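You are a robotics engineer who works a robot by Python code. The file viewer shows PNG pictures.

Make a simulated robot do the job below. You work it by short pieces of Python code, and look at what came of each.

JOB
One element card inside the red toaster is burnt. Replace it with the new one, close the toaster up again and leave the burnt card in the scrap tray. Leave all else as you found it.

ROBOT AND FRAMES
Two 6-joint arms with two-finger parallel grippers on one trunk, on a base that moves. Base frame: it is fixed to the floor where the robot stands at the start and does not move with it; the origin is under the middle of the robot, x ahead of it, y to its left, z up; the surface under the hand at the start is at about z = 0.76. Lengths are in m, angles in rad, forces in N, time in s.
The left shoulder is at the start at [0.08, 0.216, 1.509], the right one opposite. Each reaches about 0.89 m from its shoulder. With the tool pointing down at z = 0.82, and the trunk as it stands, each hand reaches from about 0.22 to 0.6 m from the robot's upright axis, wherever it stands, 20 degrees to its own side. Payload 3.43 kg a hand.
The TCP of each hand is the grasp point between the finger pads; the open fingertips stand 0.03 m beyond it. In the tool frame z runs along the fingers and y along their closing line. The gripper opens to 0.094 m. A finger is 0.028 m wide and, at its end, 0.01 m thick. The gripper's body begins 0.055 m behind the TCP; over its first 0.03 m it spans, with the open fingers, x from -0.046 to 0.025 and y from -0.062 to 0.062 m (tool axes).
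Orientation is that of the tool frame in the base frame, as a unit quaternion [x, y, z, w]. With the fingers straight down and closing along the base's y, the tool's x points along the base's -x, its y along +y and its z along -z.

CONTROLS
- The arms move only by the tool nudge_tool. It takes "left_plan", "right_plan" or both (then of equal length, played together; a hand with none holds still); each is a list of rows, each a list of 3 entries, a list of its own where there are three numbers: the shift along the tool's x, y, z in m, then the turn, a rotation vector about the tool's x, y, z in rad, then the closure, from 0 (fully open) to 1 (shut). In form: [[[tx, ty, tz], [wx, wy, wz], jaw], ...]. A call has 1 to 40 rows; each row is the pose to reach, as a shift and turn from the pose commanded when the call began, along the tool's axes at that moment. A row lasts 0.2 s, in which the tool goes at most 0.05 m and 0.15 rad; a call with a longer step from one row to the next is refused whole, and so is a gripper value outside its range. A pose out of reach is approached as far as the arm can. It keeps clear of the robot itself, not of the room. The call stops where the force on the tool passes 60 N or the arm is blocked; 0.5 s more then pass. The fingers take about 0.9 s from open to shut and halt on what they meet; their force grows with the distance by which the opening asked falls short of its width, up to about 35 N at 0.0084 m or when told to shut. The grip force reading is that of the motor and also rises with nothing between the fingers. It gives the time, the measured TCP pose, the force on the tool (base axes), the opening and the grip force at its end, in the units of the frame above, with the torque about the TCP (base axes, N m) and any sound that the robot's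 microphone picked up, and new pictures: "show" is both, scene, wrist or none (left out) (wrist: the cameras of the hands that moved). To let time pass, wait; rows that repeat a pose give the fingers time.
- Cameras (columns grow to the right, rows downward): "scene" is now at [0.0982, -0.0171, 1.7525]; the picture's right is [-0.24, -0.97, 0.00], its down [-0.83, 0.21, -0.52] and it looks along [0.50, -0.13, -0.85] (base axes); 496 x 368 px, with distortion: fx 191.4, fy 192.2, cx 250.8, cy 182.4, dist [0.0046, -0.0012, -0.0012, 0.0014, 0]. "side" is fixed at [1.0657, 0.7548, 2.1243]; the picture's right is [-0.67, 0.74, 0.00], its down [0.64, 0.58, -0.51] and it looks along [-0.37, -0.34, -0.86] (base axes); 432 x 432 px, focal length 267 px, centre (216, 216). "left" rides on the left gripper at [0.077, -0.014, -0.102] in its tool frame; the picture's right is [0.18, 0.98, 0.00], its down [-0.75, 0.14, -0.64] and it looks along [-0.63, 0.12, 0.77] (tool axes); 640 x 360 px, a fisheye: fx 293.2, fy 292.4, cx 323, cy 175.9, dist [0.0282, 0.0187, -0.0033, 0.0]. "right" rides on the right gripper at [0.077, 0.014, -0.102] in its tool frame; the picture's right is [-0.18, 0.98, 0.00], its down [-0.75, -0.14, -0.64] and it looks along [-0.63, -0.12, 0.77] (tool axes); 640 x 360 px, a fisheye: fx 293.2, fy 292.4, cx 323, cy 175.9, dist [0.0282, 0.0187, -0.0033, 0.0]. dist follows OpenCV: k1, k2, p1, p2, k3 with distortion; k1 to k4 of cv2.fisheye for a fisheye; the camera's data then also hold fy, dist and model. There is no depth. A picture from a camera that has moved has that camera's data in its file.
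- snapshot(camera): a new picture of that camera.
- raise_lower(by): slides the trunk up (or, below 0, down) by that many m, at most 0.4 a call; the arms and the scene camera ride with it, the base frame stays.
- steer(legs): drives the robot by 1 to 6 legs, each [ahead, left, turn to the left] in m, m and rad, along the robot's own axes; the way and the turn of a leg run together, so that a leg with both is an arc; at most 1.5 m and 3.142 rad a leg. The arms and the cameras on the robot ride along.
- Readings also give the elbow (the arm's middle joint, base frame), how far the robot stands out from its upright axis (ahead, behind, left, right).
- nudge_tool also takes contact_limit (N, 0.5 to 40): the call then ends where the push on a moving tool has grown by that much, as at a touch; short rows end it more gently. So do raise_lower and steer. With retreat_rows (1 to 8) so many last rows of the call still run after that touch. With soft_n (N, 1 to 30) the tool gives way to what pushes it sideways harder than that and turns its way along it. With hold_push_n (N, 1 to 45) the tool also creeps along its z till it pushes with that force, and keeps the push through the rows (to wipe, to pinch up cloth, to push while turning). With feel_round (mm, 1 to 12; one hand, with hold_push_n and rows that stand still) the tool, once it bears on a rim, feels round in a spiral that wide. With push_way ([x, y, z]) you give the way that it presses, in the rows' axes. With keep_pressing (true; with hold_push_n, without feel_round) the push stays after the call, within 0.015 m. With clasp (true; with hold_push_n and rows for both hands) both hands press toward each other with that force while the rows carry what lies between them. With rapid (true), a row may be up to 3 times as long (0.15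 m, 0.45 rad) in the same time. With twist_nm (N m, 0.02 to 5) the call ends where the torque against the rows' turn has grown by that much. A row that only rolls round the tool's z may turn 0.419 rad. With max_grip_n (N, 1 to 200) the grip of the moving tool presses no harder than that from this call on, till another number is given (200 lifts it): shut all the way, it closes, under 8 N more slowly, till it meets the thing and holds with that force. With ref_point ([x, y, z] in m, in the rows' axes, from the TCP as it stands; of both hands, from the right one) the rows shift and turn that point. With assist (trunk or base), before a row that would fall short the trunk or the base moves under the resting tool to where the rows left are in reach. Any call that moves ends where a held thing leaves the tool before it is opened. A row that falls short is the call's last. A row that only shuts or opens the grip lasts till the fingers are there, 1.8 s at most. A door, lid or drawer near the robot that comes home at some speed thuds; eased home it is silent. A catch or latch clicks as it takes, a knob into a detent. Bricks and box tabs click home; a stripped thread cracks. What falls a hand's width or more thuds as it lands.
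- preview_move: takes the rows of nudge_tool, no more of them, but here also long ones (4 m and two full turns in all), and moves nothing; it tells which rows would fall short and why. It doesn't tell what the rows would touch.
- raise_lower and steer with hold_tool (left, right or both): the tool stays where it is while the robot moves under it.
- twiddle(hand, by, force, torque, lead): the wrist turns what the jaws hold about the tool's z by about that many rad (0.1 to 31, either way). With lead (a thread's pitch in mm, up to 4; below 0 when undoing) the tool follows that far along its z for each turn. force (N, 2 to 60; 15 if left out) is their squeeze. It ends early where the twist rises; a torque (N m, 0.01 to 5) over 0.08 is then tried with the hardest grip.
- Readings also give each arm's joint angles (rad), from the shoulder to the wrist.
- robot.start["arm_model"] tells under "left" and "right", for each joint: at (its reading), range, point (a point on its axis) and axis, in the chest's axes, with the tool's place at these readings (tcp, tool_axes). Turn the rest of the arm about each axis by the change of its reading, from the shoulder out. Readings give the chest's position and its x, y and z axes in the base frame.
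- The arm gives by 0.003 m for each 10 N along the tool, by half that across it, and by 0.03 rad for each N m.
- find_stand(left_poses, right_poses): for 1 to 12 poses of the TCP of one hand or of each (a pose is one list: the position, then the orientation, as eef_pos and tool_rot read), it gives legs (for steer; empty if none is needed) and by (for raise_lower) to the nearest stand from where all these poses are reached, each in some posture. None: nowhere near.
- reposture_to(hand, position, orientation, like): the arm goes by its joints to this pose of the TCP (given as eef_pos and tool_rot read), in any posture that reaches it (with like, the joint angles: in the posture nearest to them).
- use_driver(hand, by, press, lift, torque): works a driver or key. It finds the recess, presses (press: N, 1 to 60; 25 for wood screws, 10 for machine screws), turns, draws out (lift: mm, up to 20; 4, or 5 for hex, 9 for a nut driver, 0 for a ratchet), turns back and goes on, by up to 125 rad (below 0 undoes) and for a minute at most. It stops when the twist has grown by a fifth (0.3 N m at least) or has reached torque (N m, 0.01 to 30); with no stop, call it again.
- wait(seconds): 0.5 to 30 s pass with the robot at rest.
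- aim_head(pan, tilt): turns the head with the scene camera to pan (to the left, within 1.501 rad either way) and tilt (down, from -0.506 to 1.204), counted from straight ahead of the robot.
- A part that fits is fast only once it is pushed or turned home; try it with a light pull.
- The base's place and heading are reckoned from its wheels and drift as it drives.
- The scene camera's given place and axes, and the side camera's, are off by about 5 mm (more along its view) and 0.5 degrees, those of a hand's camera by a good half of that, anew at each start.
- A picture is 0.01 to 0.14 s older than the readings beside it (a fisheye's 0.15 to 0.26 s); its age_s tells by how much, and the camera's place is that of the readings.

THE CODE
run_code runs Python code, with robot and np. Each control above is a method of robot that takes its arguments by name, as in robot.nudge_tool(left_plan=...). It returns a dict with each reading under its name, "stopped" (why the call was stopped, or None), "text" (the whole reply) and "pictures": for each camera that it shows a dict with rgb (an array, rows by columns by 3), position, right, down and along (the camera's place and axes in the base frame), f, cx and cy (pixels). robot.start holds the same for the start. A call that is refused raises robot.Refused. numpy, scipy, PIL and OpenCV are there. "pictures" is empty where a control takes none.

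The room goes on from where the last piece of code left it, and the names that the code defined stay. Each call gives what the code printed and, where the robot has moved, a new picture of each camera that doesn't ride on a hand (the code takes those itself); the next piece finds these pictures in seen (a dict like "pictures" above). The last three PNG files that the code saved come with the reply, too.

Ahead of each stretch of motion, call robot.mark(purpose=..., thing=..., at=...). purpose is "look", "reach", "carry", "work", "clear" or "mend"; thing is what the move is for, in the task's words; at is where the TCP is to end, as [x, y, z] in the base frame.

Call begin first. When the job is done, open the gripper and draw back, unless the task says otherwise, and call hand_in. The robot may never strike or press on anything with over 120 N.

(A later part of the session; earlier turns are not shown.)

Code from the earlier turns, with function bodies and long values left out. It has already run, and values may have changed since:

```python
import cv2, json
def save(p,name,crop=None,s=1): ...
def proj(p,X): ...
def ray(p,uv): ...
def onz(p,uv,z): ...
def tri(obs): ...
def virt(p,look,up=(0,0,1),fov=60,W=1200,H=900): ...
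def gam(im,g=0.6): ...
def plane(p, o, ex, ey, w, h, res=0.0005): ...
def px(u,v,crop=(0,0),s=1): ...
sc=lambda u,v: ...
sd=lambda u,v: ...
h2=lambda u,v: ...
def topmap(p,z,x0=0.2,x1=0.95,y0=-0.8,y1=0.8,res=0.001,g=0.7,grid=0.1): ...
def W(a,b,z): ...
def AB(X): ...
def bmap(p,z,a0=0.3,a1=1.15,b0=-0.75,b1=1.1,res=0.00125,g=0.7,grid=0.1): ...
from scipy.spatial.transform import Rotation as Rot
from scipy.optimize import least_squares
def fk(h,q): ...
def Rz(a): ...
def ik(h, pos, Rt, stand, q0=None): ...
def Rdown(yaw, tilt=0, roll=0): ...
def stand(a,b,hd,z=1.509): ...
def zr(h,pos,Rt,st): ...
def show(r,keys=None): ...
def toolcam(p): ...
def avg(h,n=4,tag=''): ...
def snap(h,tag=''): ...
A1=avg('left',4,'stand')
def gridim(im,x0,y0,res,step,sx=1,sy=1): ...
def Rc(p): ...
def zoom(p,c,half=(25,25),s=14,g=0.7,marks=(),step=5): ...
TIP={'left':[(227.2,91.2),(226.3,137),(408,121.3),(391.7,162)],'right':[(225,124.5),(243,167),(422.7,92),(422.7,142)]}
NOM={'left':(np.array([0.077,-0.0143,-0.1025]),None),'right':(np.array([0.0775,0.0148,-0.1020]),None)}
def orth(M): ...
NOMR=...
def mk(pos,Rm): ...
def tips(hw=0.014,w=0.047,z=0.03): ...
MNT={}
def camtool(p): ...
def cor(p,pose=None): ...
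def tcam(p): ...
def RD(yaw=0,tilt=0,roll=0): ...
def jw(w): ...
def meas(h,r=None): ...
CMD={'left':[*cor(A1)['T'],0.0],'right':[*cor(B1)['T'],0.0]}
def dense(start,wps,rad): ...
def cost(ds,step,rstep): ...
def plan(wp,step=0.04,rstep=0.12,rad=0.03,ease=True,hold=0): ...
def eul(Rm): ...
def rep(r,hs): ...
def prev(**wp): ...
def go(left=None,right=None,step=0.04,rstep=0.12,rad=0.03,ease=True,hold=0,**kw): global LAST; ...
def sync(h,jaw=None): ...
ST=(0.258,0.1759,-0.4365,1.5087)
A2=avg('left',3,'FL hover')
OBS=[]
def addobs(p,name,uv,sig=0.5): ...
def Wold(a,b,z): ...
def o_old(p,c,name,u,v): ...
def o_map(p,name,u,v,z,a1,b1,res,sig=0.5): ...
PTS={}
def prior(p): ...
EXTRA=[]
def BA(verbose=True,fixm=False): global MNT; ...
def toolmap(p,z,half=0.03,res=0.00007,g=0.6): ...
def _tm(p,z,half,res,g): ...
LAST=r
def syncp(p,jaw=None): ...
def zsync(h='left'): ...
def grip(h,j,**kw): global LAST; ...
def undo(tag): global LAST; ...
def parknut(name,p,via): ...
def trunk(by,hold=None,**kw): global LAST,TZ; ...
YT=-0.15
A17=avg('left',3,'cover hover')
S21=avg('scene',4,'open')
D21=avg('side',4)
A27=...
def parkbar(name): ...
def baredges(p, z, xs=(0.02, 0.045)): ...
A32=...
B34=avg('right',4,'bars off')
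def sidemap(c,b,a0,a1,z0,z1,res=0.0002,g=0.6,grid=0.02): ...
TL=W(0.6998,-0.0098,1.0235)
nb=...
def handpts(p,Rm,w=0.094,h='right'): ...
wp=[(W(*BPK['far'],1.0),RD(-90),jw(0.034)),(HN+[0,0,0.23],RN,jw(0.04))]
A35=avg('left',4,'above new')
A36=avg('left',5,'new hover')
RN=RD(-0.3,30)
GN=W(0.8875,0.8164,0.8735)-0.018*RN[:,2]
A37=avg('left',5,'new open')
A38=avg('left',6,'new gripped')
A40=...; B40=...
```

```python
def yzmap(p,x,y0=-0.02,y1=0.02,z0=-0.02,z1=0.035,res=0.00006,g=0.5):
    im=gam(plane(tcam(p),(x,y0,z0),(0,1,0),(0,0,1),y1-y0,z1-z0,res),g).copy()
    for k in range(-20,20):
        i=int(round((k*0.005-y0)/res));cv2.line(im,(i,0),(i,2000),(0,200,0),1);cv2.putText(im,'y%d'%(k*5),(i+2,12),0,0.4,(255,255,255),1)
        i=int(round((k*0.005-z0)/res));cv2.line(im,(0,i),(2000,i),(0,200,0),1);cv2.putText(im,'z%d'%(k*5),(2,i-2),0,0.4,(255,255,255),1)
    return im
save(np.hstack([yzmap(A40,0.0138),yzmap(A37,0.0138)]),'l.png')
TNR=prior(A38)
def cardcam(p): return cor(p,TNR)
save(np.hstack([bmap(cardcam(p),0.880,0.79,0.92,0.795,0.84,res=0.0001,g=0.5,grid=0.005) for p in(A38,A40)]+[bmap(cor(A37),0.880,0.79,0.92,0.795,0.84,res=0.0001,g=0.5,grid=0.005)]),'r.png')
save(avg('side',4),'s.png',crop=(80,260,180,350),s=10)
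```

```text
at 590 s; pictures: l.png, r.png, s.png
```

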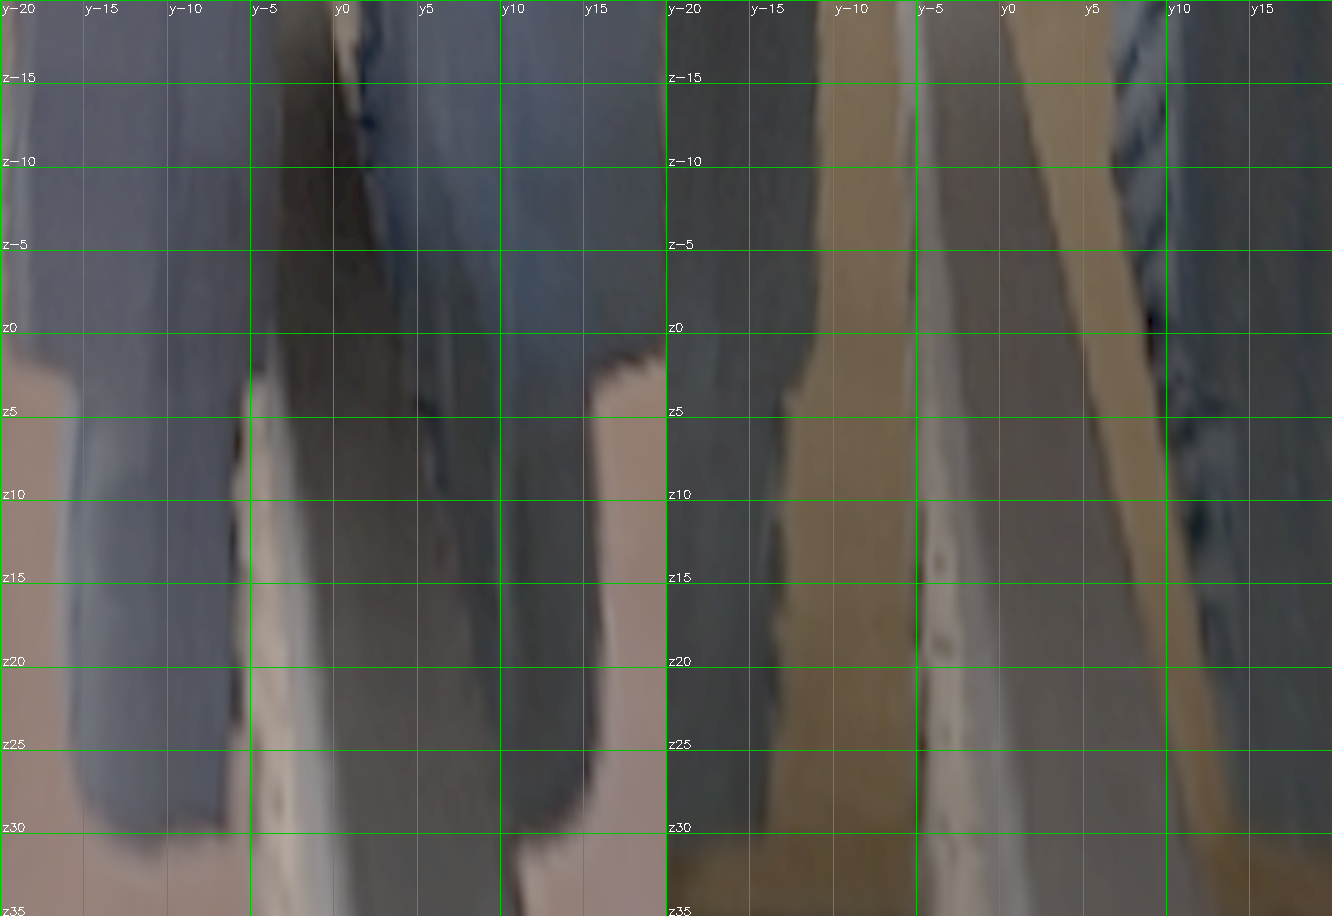

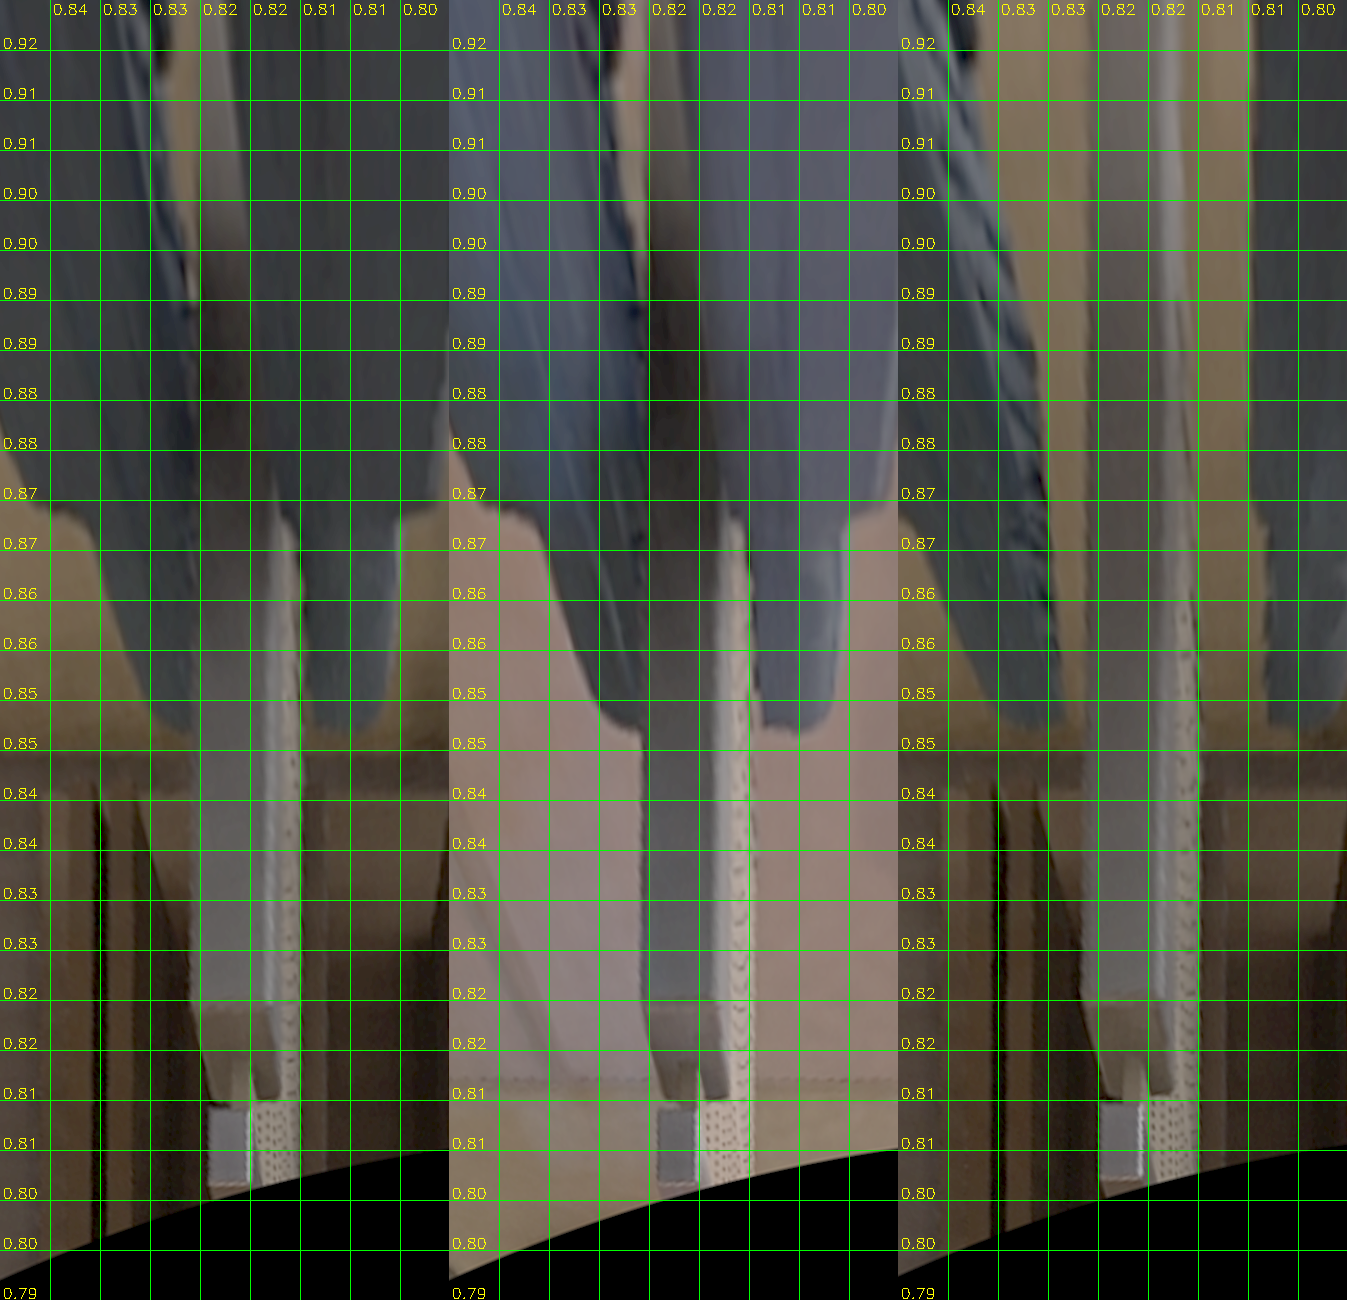

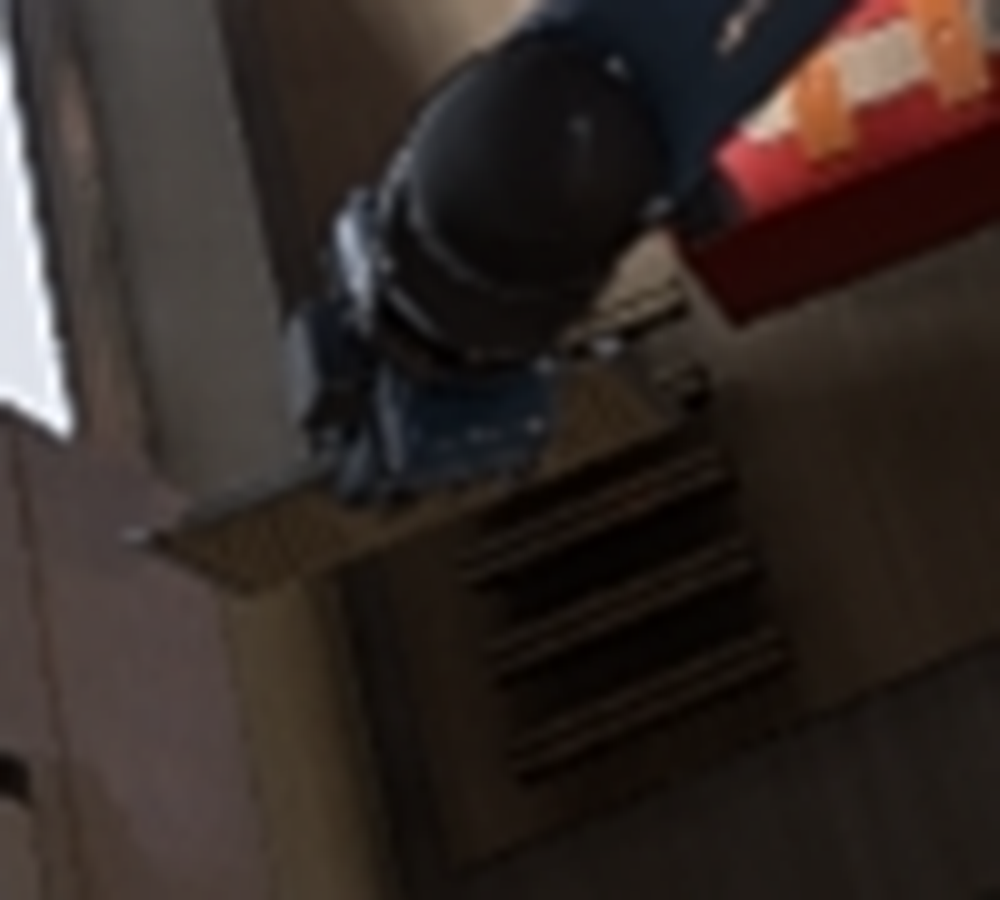

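```python
print(np.round(baredges(A27,0.0245,xs=(0.03,0.045))*1000,2))
ims=[bmap(c,0.79,0.74,1.02,-0.46,-0.10,res=0.0005,g=0.7,grid=0.04) for c in(cor(A1),cor(A2),cor(A17),D21)]
save(np.vstack([np.hstack(ims[:2]),np.hstack(ims[2:])]),'l.png')
save(bmap(S21,0.79,0.5,1.1,-0.7,0.2,res=0.0008,g=0.8,grid=0.1),'s.png')
```

```text
[[ 30.   -11.5   12.75]
 [ 45.   -11.4   12.8 ]]
at 590 s; pictures: l.png, s.png
```

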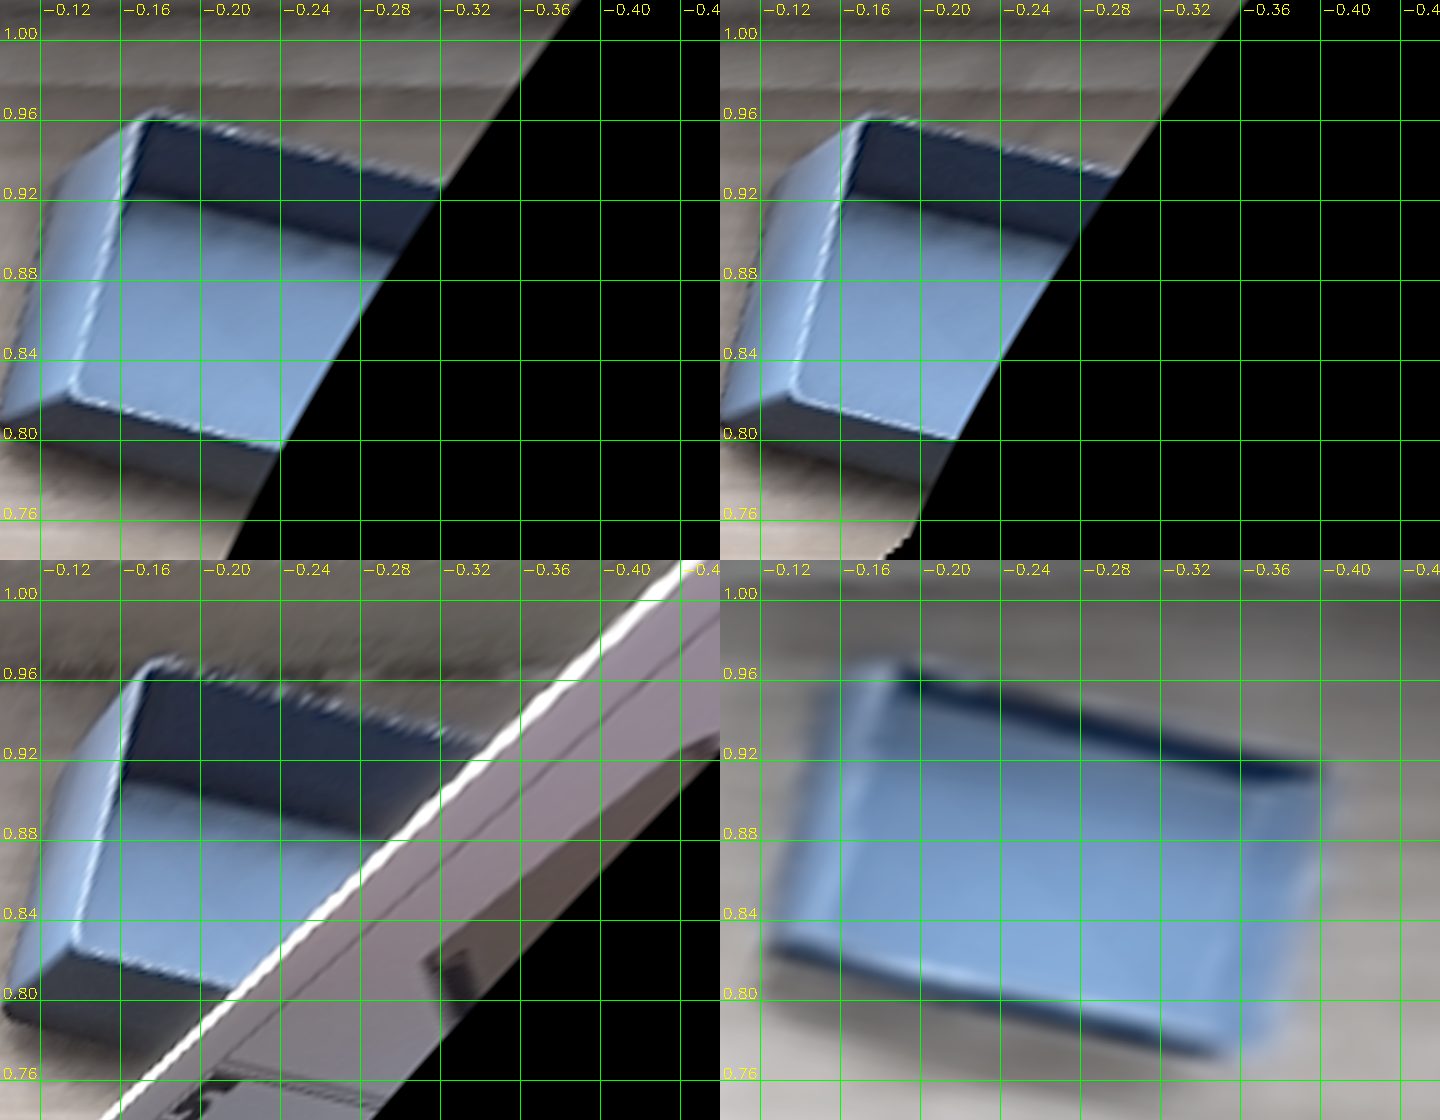

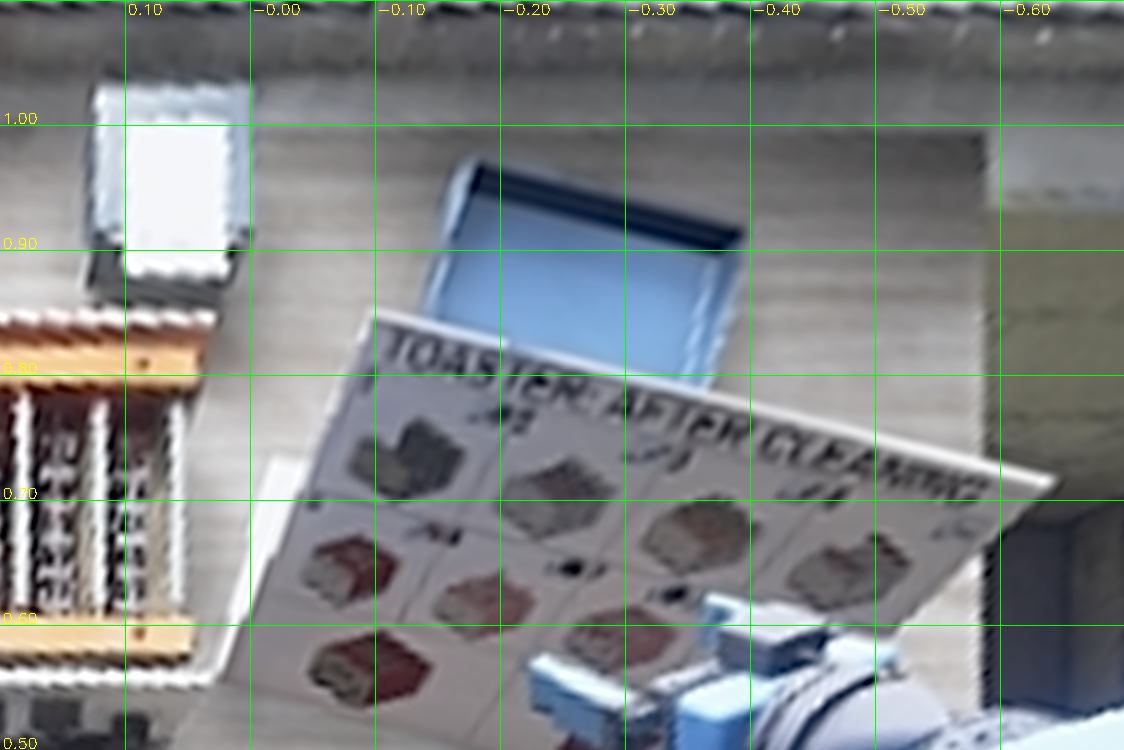

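```python
# gripped bars lie on the tool's mid plane: use that in the camera adjustment
MID=[]
for p in(A27,A32):
    e=baredges(p,0.0245,xs=(0.025,0.048));print(np.round(e*1000,2))
    for x,y0,y1 in e: MID.append((proj(tcam(p),(x,0.5*(y0+y1),0.0245))[0],0.0245))
import inspect
_src_mid=MID
def BA(verbose=True):
    global MNT
    pics=[];
    for o in OBS:
        if not any(o[0] is q for q in pics): pics.append(o[0])
    names=sorted(set(o[1] for o in OBS))
    for n in names:
        if n not in PTS:
            ob=[(cor(o[0]),o[2]) for o in OBS if o[1]==n]
            PTS[n]=tri(ob)[0] if len(ob)>1 else onz(ob[0][0],ob[0][1],0.91)
    pri=[prior(p) for p in pics];pi=[[i for i,q in enumerate(pics) if q is o[0]][0] for o in OBS];ni=[names.index(o[1]) for o in OBS]
    hs=['left','right']
    def unpack(x):
        M={h:(NOM[h][0]+x[7*k:7*k+3],Rot.from_rotvec(x[7*k+3:7*k+6]).as_matrix()@NOMR[h]) for k,h in enumerate(hs)}
        o=14;Ps=[(pri[i][0]+x[o+6*i:o+6*i+3],Rot.from_rotvec(x[o+6*i+3:o+6*i+6]).as_matrix()@pri[i][1]) for i in range(len(pics))]
        X=x[14+6*len(pics):].reshape(-1,3);return M,Ps,X
    groups=[[k for k in range(len(OBS)) if pi[k]==i] for i in range(len(pics))]
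    def f(x):
        M,Ps,X=unpack(x);res=np.zeros((len(OBS),2))
        for i,g in enumerate(groups):
            h=pics[i]['h'];t,Rt=Ps[i];c=mk(t+Rt@M[h][0],Rt@M[h][1])
            res[g]=(proj(c,X[[ni[k] for k in g]])-np.array([OBS[k][2] for k in g]))/np.array([OBS[k][3] for k in g])[:,None]
        out=[res.ravel()]
        for k,h in enumerate(hs):
            out+=[(proj(mk(*M[h]),tips(0.014+x[7*k+6],0.0473))-np.array(TIP[h])).ravel()/0.7,x[7*k+3:7*k+6]/0.005,[x[7*k+6]/0.001]]
        out.append([onz(mk(*M['left']),uv,z)[1]/0.0002 for uv,z in MID])
        out.append((x[14:14+6*len(pics)].reshape(-1,6)/np.array([0.0006]*3+[0.001]*3)).ravel())
        Pd=dict(zip(names,X))
        for e in EXTRA: out.append(np.atleast_1d(e(Pd)))
        out.append((X-X0).ravel()/0.2)
        return np.concatenate(out)
    X0=np.array([PTS[n] for n in names])
    x0=np.zeros(14+6*len(pics))
    for k,h in enumerate(hs): x0[7*k:7*k+3]=MNT[h][0]-NOM[h][0]
    s=least_squares(f,np.r_[x0,X0.ravel()],x_scale=0.001,loss='soft_l1',f_scale=2.0)
    M,Ps,X=unpack(s.x);MNT=M
    cov=np.linalg.inv(s.jac.T@s.jac);sd_=np.sqrt(np.diag(cov))[14+6*len(pics):].reshape(-1,3)
    for p,q in zip(pics,Ps): p['pose']=q
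    for n,x in zip(names,X): PTS[n]=x
    r_=s.fun[:2*len(OBS)].reshape(-1,2)
    if verbose:
        print('mount',np.round(s.x[:14]*1000,1),'rms',np.round(np.sqrt((r_**2).mean()),2))
        for n,x,e in zip(names,X,sd_):
            if verbose is True or any(n.startswith(v) for v in verbose): print(n,np.round(AB(x),4),np.round(e*1000,1))
        for o,e in zip(OBS,r_):
            if np.abs(e).max()>2.5: print('  big',o[0]['tag'],o[1],np.round(e*o[3],1))
BA(verbose=['N','F'])
RR=RD(YT,20)
GR=W(0.6355,0.2485,0.8997)-0.0195*RR[:,2];print(AB(GR))
CMD['right'][0]=0.5*(prior(B40)[0]+prior(B34)[0])
CMD['left'][0]=prior(A40)[0]
wr=[(W(0.56,0.15,1.03),RD(5,24),jw(0.04)),(GR+[0,0,0.075],RR,jw(0.026)),(GR+[0,0,0.04],RR,jw(0.026))]
wl=[(W(0.64,0.52,1.085),RN,1.0)]
prev(left=wl,right=wr)
robot.mark(purpose='reach',thing='burnt element card',at=GR.tolist())
go(left=wl,right=wr,step=0.04,rad=0.03,hold=1)
B41=avg('right',6,'burnt hover');A41=avg('left',6,'waiting')
print(AB(prior(B41)[0]),eul(prior(B41)[1]))
save(gam(B41['rgb'],0.8),'r.png',s=2);save(gam(A41['rgb'],0.8),'l.png',s=2)
save(bmap(cor(B41),0.906,0.53,0.76,0.07,0.33,res=0.0002,g=0.7,grid=0.02),'s.png')
```

```text
[[ 25.   -11.5   12.75]
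 [ 48.   -11.35  12.8 ]]
[[ 25.   -11.65  12.55]
 [ 48.   -11.6   12.5 ]]
mount [ 0.8  3.1 -0.7 -3.2  2.  -2.7 -0.1 -5.4 -3.  11.3 -1.8  1.1 -2.6 -0.3] rms 0.34
FL [0.7283 0.2752 0.9351] [0.5 0.4 0.7]
FR [0.7281 0.1139 0.935 ] [0.5 0.8 0.7]
NL [0.5431 0.2755 0.935 ] [0.6 0.6 0.7]
NR [0.5423 0.114  0.9349] [0.5 0.5 0.6]
[0.62883063 0.24851746 0.91802401]
14 rows right hand would fall short: row 1, 2, 3, 4, 5, 6, 7, 8, 9, 10, 11, 12, 13, 14 (row 1: the arm would meet the robot's body; short by 0.008 m and 0.0 rad; another posture of the arm reaches the last pose; with assist the robot looks for a place from which the rows are in reach)
t 590.6 stopped None trunk [-0.84, 0.0]
left ab [0.8679 0.8026 1.1537] ypr [-0.31 29.61 -0.13] err mm [227.9 282.6  68.7] F [ 0.1  0.4 -0.5] M [-0.    0.01 -0.03] w 0.0111 g 34.9 q [0.546, 0.845, 0.0, 0.967, 0.269, -1.368, -0.546]
right ab [ 0.4773 -0.1377  1.077 ] ypr [19.29 34.47  0.21] err mm [-151.5 -386.2  119. ] F [-0.3 -0.5 -1. ] M [ 0.03  0.01 -0.02] w 0.091 g 0.0 q [1.079, -0.215, 0.0, 2.227, 0.623, -1.854, -1.19]
  > right hand out of reach, approached as far as the arm can: row 1 (row 1: the arm would meet the robot's body; short by 0.008 m and 0.0 rad)
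  > left joints allow a turn about the tool's z of: [2.443, -3.491]
  > right joints allow a turn about the tool's z of: [4.189, -1.745]
[ 0.47639064 -0.13703531  1.07665659] [19.25 34.43  0.31]
at 591 s; pictures: scene, side, r.png, l.png, s.png
```

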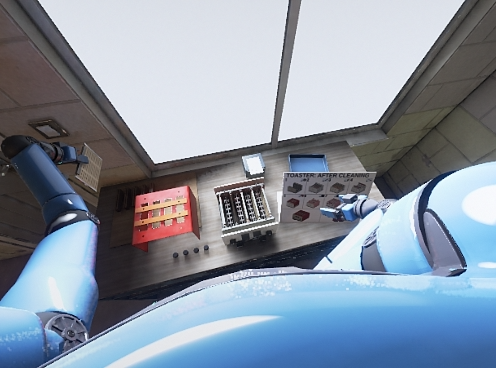

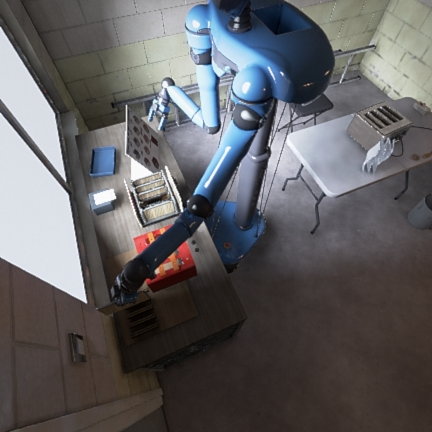

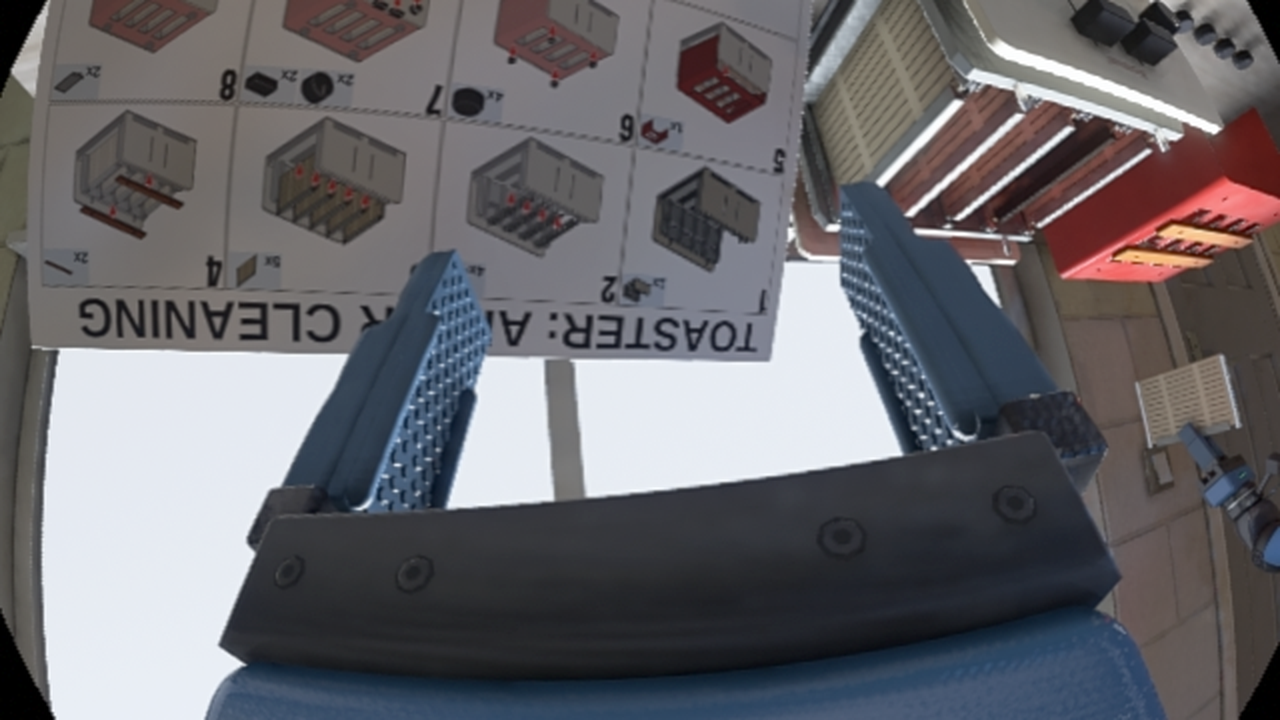

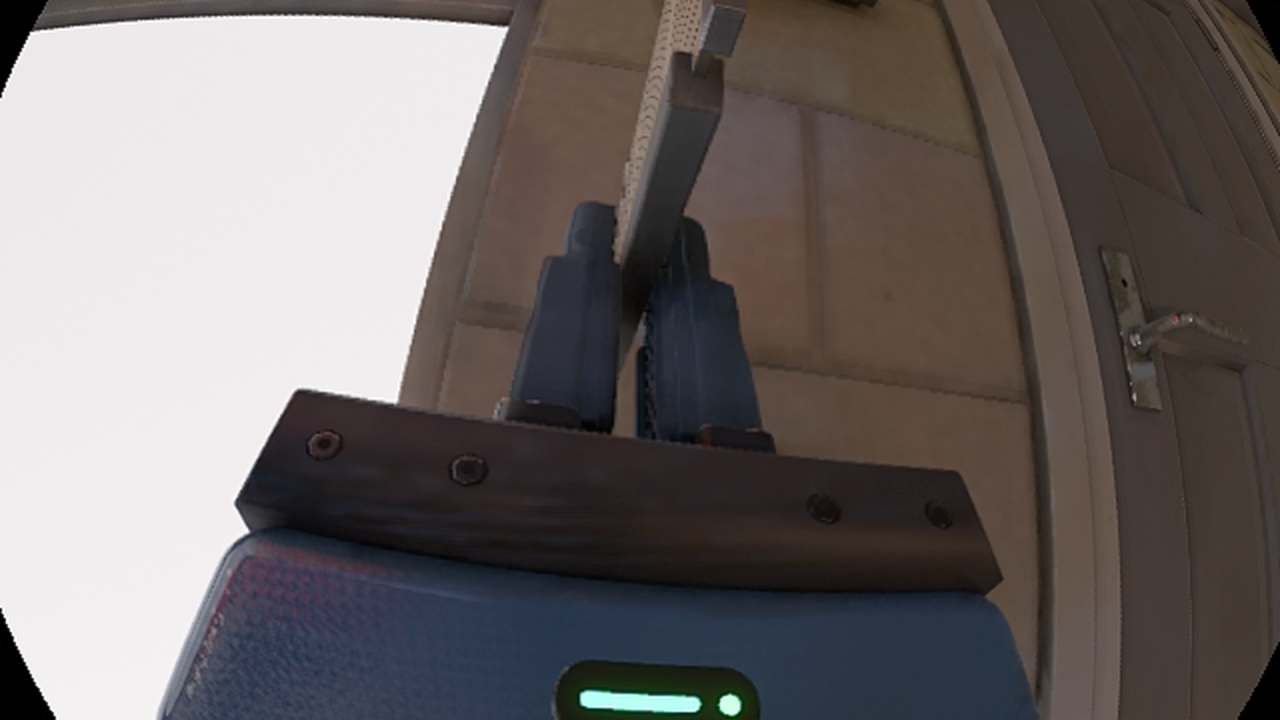

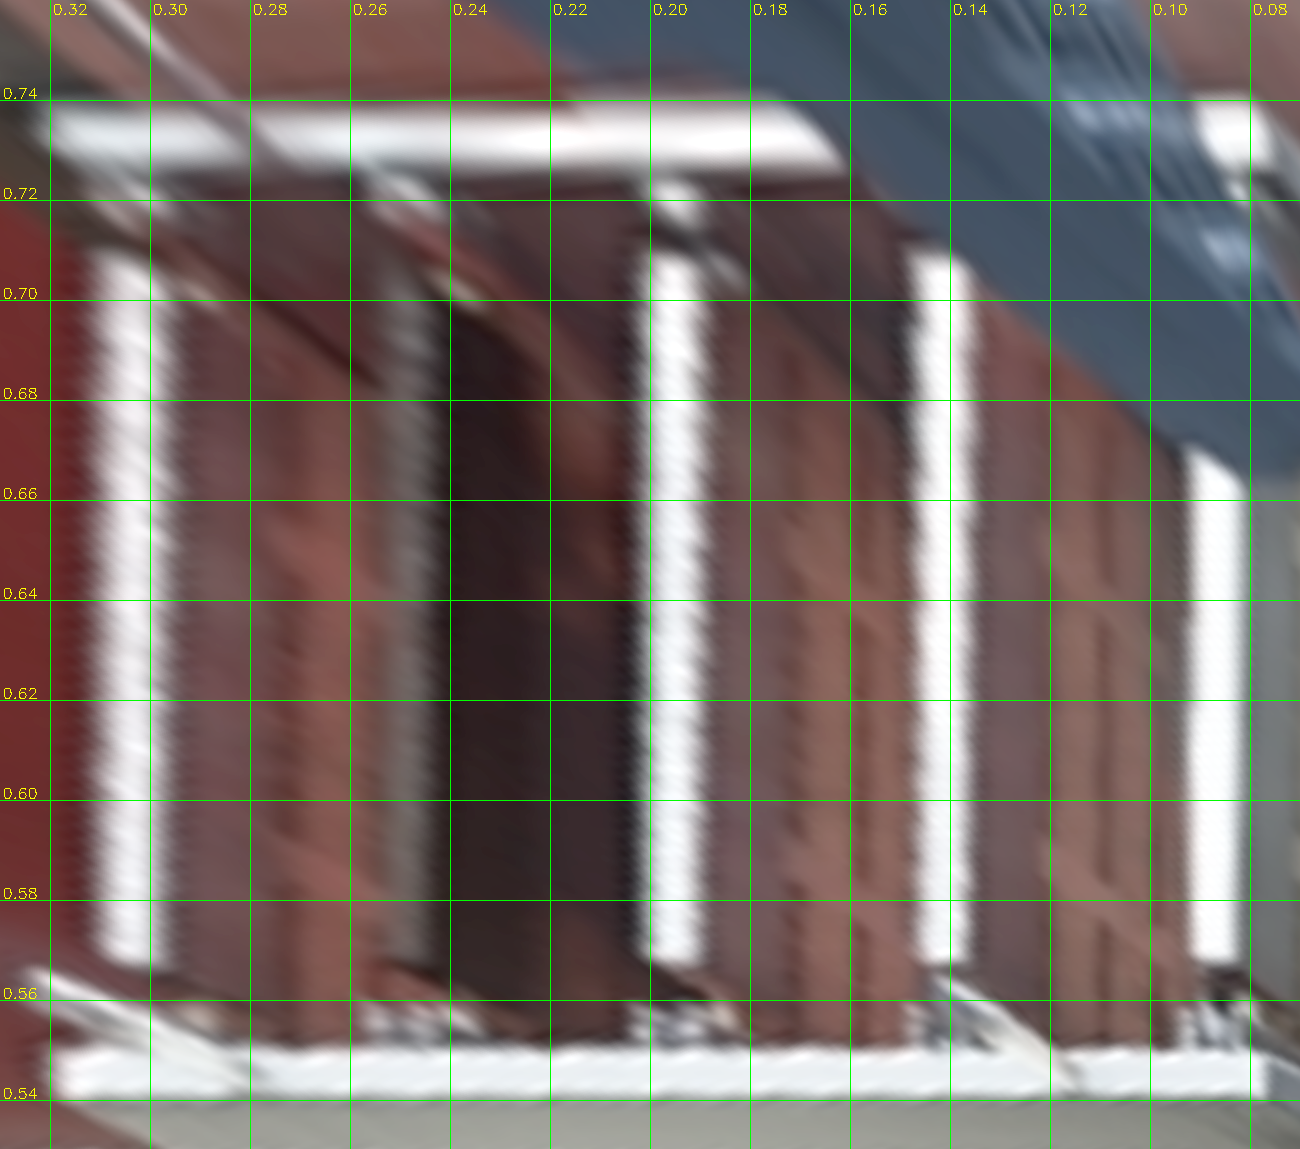

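```python
_go=go
def go(left=None,right=None,step=0.04,rstep=0.12,rad=0.03,ease=True,hold=0,**kw):
    wp={h:w for h,w in(('left',left),('right',right)) if w}
    rows,_=plan(wp,step,rstep,rad,ease,hold)
    t=robot.preview_move(**{h+'_plan':rows[h] for h in rows})['text']
    if 'every row is in reach' not in t or 'short' in t: raise RuntimeError(t)
    return _go(left,right,step,rstep,rad,ease,hold,**kw)
syncp(B41,jw(0.091));syncp(A41,1.0)
wr=[(W(0.555,-0.07,1.07),RD(12,26),jw(0.07)),(W(0.61,0.13,1.02),RD(3,21),jw(0.04)),(GR+[0,0,0.075],RR,jw(0.026)),(GR+[0,0,0.04],RR,jw(0.026))]
rows,poses=plan({'right':wr,'left':wl})
for p,Rm,j in poses['right']:
    q,e,_=ik('right',p,Rm,ST);Hp=handpts(p,Rm,0.094*(1-j));print(np.round(AB(p),3),np.round(q[[0,1,3,5]],2),round(((Hp-TL)@nb).min(),3),round(Hp[:,2].min(),3))
prev(left=wl,right=wr)
```

```text
[ 0.492 -0.124  1.075] [ 0.96 -0.23  2.23 -1.79] 0.124 1.042
[ 0.52  -0.1    1.073] [ 0.78 -0.23  2.24 -1.72] 0.107 1.04
[ 0.547 -0.074  1.07 ] [ 0.59 -0.21  2.23 -1.69] 0.091 1.037
[ 0.563 -0.042  1.063] [ 0.44 -0.21  2.22 -1.64] 0.083 1.03
[ 0.572 -0.007  1.054] [ 0.29 -0.23  2.21 -1.59] 0.079 1.021
[0.582 0.028 1.046] [ 0.14 -0.22  2.18 -1.56] 0.075 1.012
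[0.591 0.062 1.037] [-0.   -0.2   2.14 -1.54] 0.072 1.004
[0.601 0.097 1.028] [-0.13 -0.16  2.08 -1.54] 0.068 0.995
[0.61  0.132 1.02 ] [-0.25 -0.12  2.01 -1.54] 0.065 0.987
[0.616 0.167 1.012] [-0.35 -0.07  1.95 -1.53] 0.064 0.978
[0.622 0.203 1.003] [-0.45 -0.02  1.87 -1.52] 0.063 0.97
[0.627 0.238 0.995] [-0.53  0.04  1.77 -1.5 ] 0.062 0.962
[0.629 0.249 0.971] [-0.55  0.05  1.68 -1.43] 0.051 0.938
[0.629 0.249 0.958] [-0.55  0.05  1.64 -1.4 ] 0.045 0.925
14 rows right hand would fall short: row 1, 2, 3, 4, 5, 6, 7, 8, 9, 10, 11, 12, 13, 14 (row 1: the arm would meet the robot's body; short by 0.018 m and 0.035 rad; another posture of the arm reaches the last pose; with assist the robot looks for a place from which the rows are in reach)
at 591 s; pictures: scene, side
```

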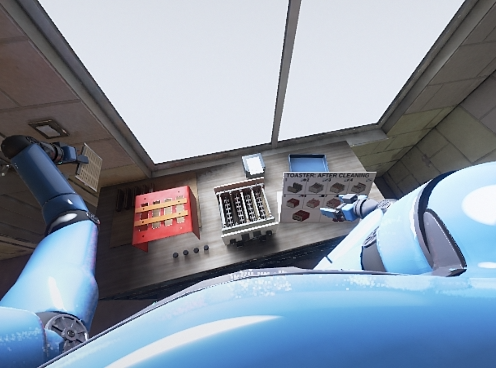

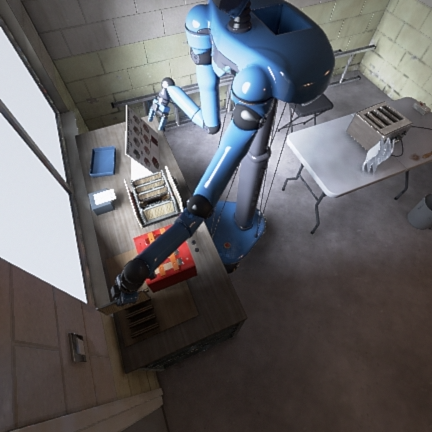

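```python
wr=[(W(0.535,-0.115,1.072),RD(14,26),jw(0.08)),(W(0.595,-0.02,1.06),RD(7,18),jw(0.06)),(W(0.62,0.13,1.02),RD(3,19),jw(0.04)),(GR+[0,0,0.075],RR,jw(0.026)),(GR+[0,0,0.04],RR,jw(0.026))]
rows,poses=plan({'right':wr,'left':wl})
for p,Rm,j in poses['right']:
    q,e,_=ik('right',p,Rm,ST);Hp=handpts(p,Rm,0.094*(1-j));print(np.round(AB(p),3),np.round(q[[0,1,3,5]],2),round(((Hp-TL)@nb).min(),3),round(Hp[:,2].min(),3))
prev(left=wl,right=wr)
```

```text
[ 0.496 -0.13   1.075] [ 0.95 -0.2   2.22 -1.8 ] 0.119 1.042
[ 0.53  -0.113  1.072] [ 0.75 -0.17  2.21 -1.76] 0.096 1.039
[ 0.554 -0.084  1.068] [ 0.58 -0.15  2.19 -1.74] 0.082 1.035
[ 0.575 -0.052  1.064] [ 0.42 -0.13  2.17 -1.73] 0.072 1.031
[ 0.592 -0.018  1.059] [ 0.27 -0.1   2.14 -1.74] 0.064 1.026
[0.601 0.017 1.05 ] [ 0.14 -0.11  2.11 -1.7 ] 0.06 1.017
[0.607 0.054 1.04 ] [ 0.02 -0.11  2.08 -1.65] 0.059 1.008
[0.613 0.09  1.031] [-0.11 -0.1   2.04 -1.61] 0.058 0.998
[0.619 0.126 1.021] [-0.22 -0.08  1.99 -1.58] 0.057 0.988
[0.622 0.163 1.012] [-0.33 -0.05  1.93 -1.56] 0.058 0.98
[0.625 0.2   1.004] [-0.43 -0.01  1.86 -1.53] 0.06 0.971
[0.628 0.237 0.995] [-0.52  0.04  1.77 -1.51] 0.061 0.962
[0.629 0.249 0.971] [-0.55  0.05  1.68 -1.44] 0.051 0.938
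[0.629 0.249 0.958] [-0.55  0.05  1.64 -1.4 ] 0.045 0.925
14 rows every row is in reach
at 591 s; pictures: scene, side
```

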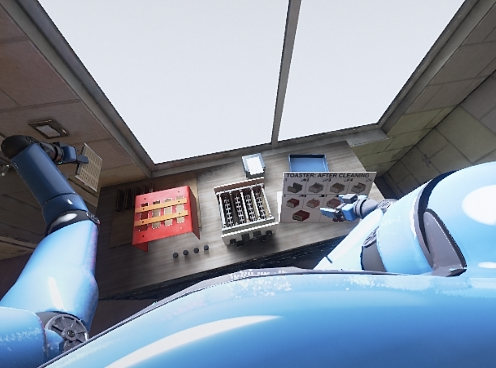

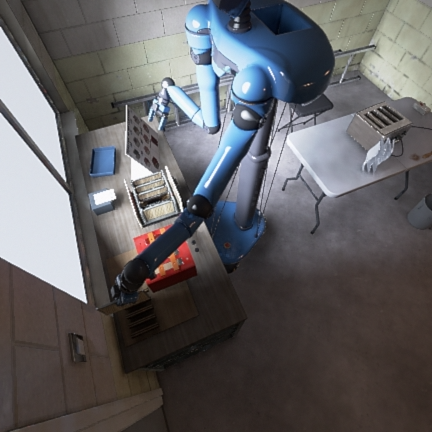

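```python
robot.mark(purpose='reach',thing='burnt element card',at=GR.tolist())
go(left=wl,right=wr,step=0.04,rad=0.03,hold=1)
B42=avg('right',6,'burnt hover');A42=avg('left',6,'waiting')
print(AB(prior(B42)[0]),eul(prior(B42)[1]))
save(gam(B42['rgb'],0.8),'r.png',s=2);save(gam(A42['rgb'],0.8),'l.png',s=2)
save(bmap(cor(B42),0.906,0.53,0.76,0.07,0.33,res=0.0002,g=0.7,grid=0.02),'s.png')
```

```text
t 594.1 stopped None trunk [-0.84, 0.0]
left ab [0.638  0.522  1.0825] ypr [-0.51 29.93  0.12] err mm [-2.   2.  -2.5] F [ 0.2  0.5 -0.2] M [-0.02  0.    0.02] w 0.0111 g 34.9 q [0.124, -0.103, 0.0, 2.175, 0.065, -1.55, -0.117]
right ab [0.6278 0.2493 0.958 ] ypr [ 0.16 20.34 -0.24] err mm [-1.1  0.7 -0. ] F [-0.1 -0.6  0.9] M [-0.01 -0.    0.03] w 0.027 g 0.1 q [-0.557, 0.037, 0.0, 1.669, -0.19, -1.407, 0.56]
  > left joints allow a turn about the tool's z of: [2.793, -2.967]
  > right joints allow a turn about the tool's z of: [2.443, -3.491]
[0.62796973 0.24915307 0.95844592] [ 0.11 20.29 -0.31]
at 594 s; pictures: scene, side, r.png, l.png, s.png
```

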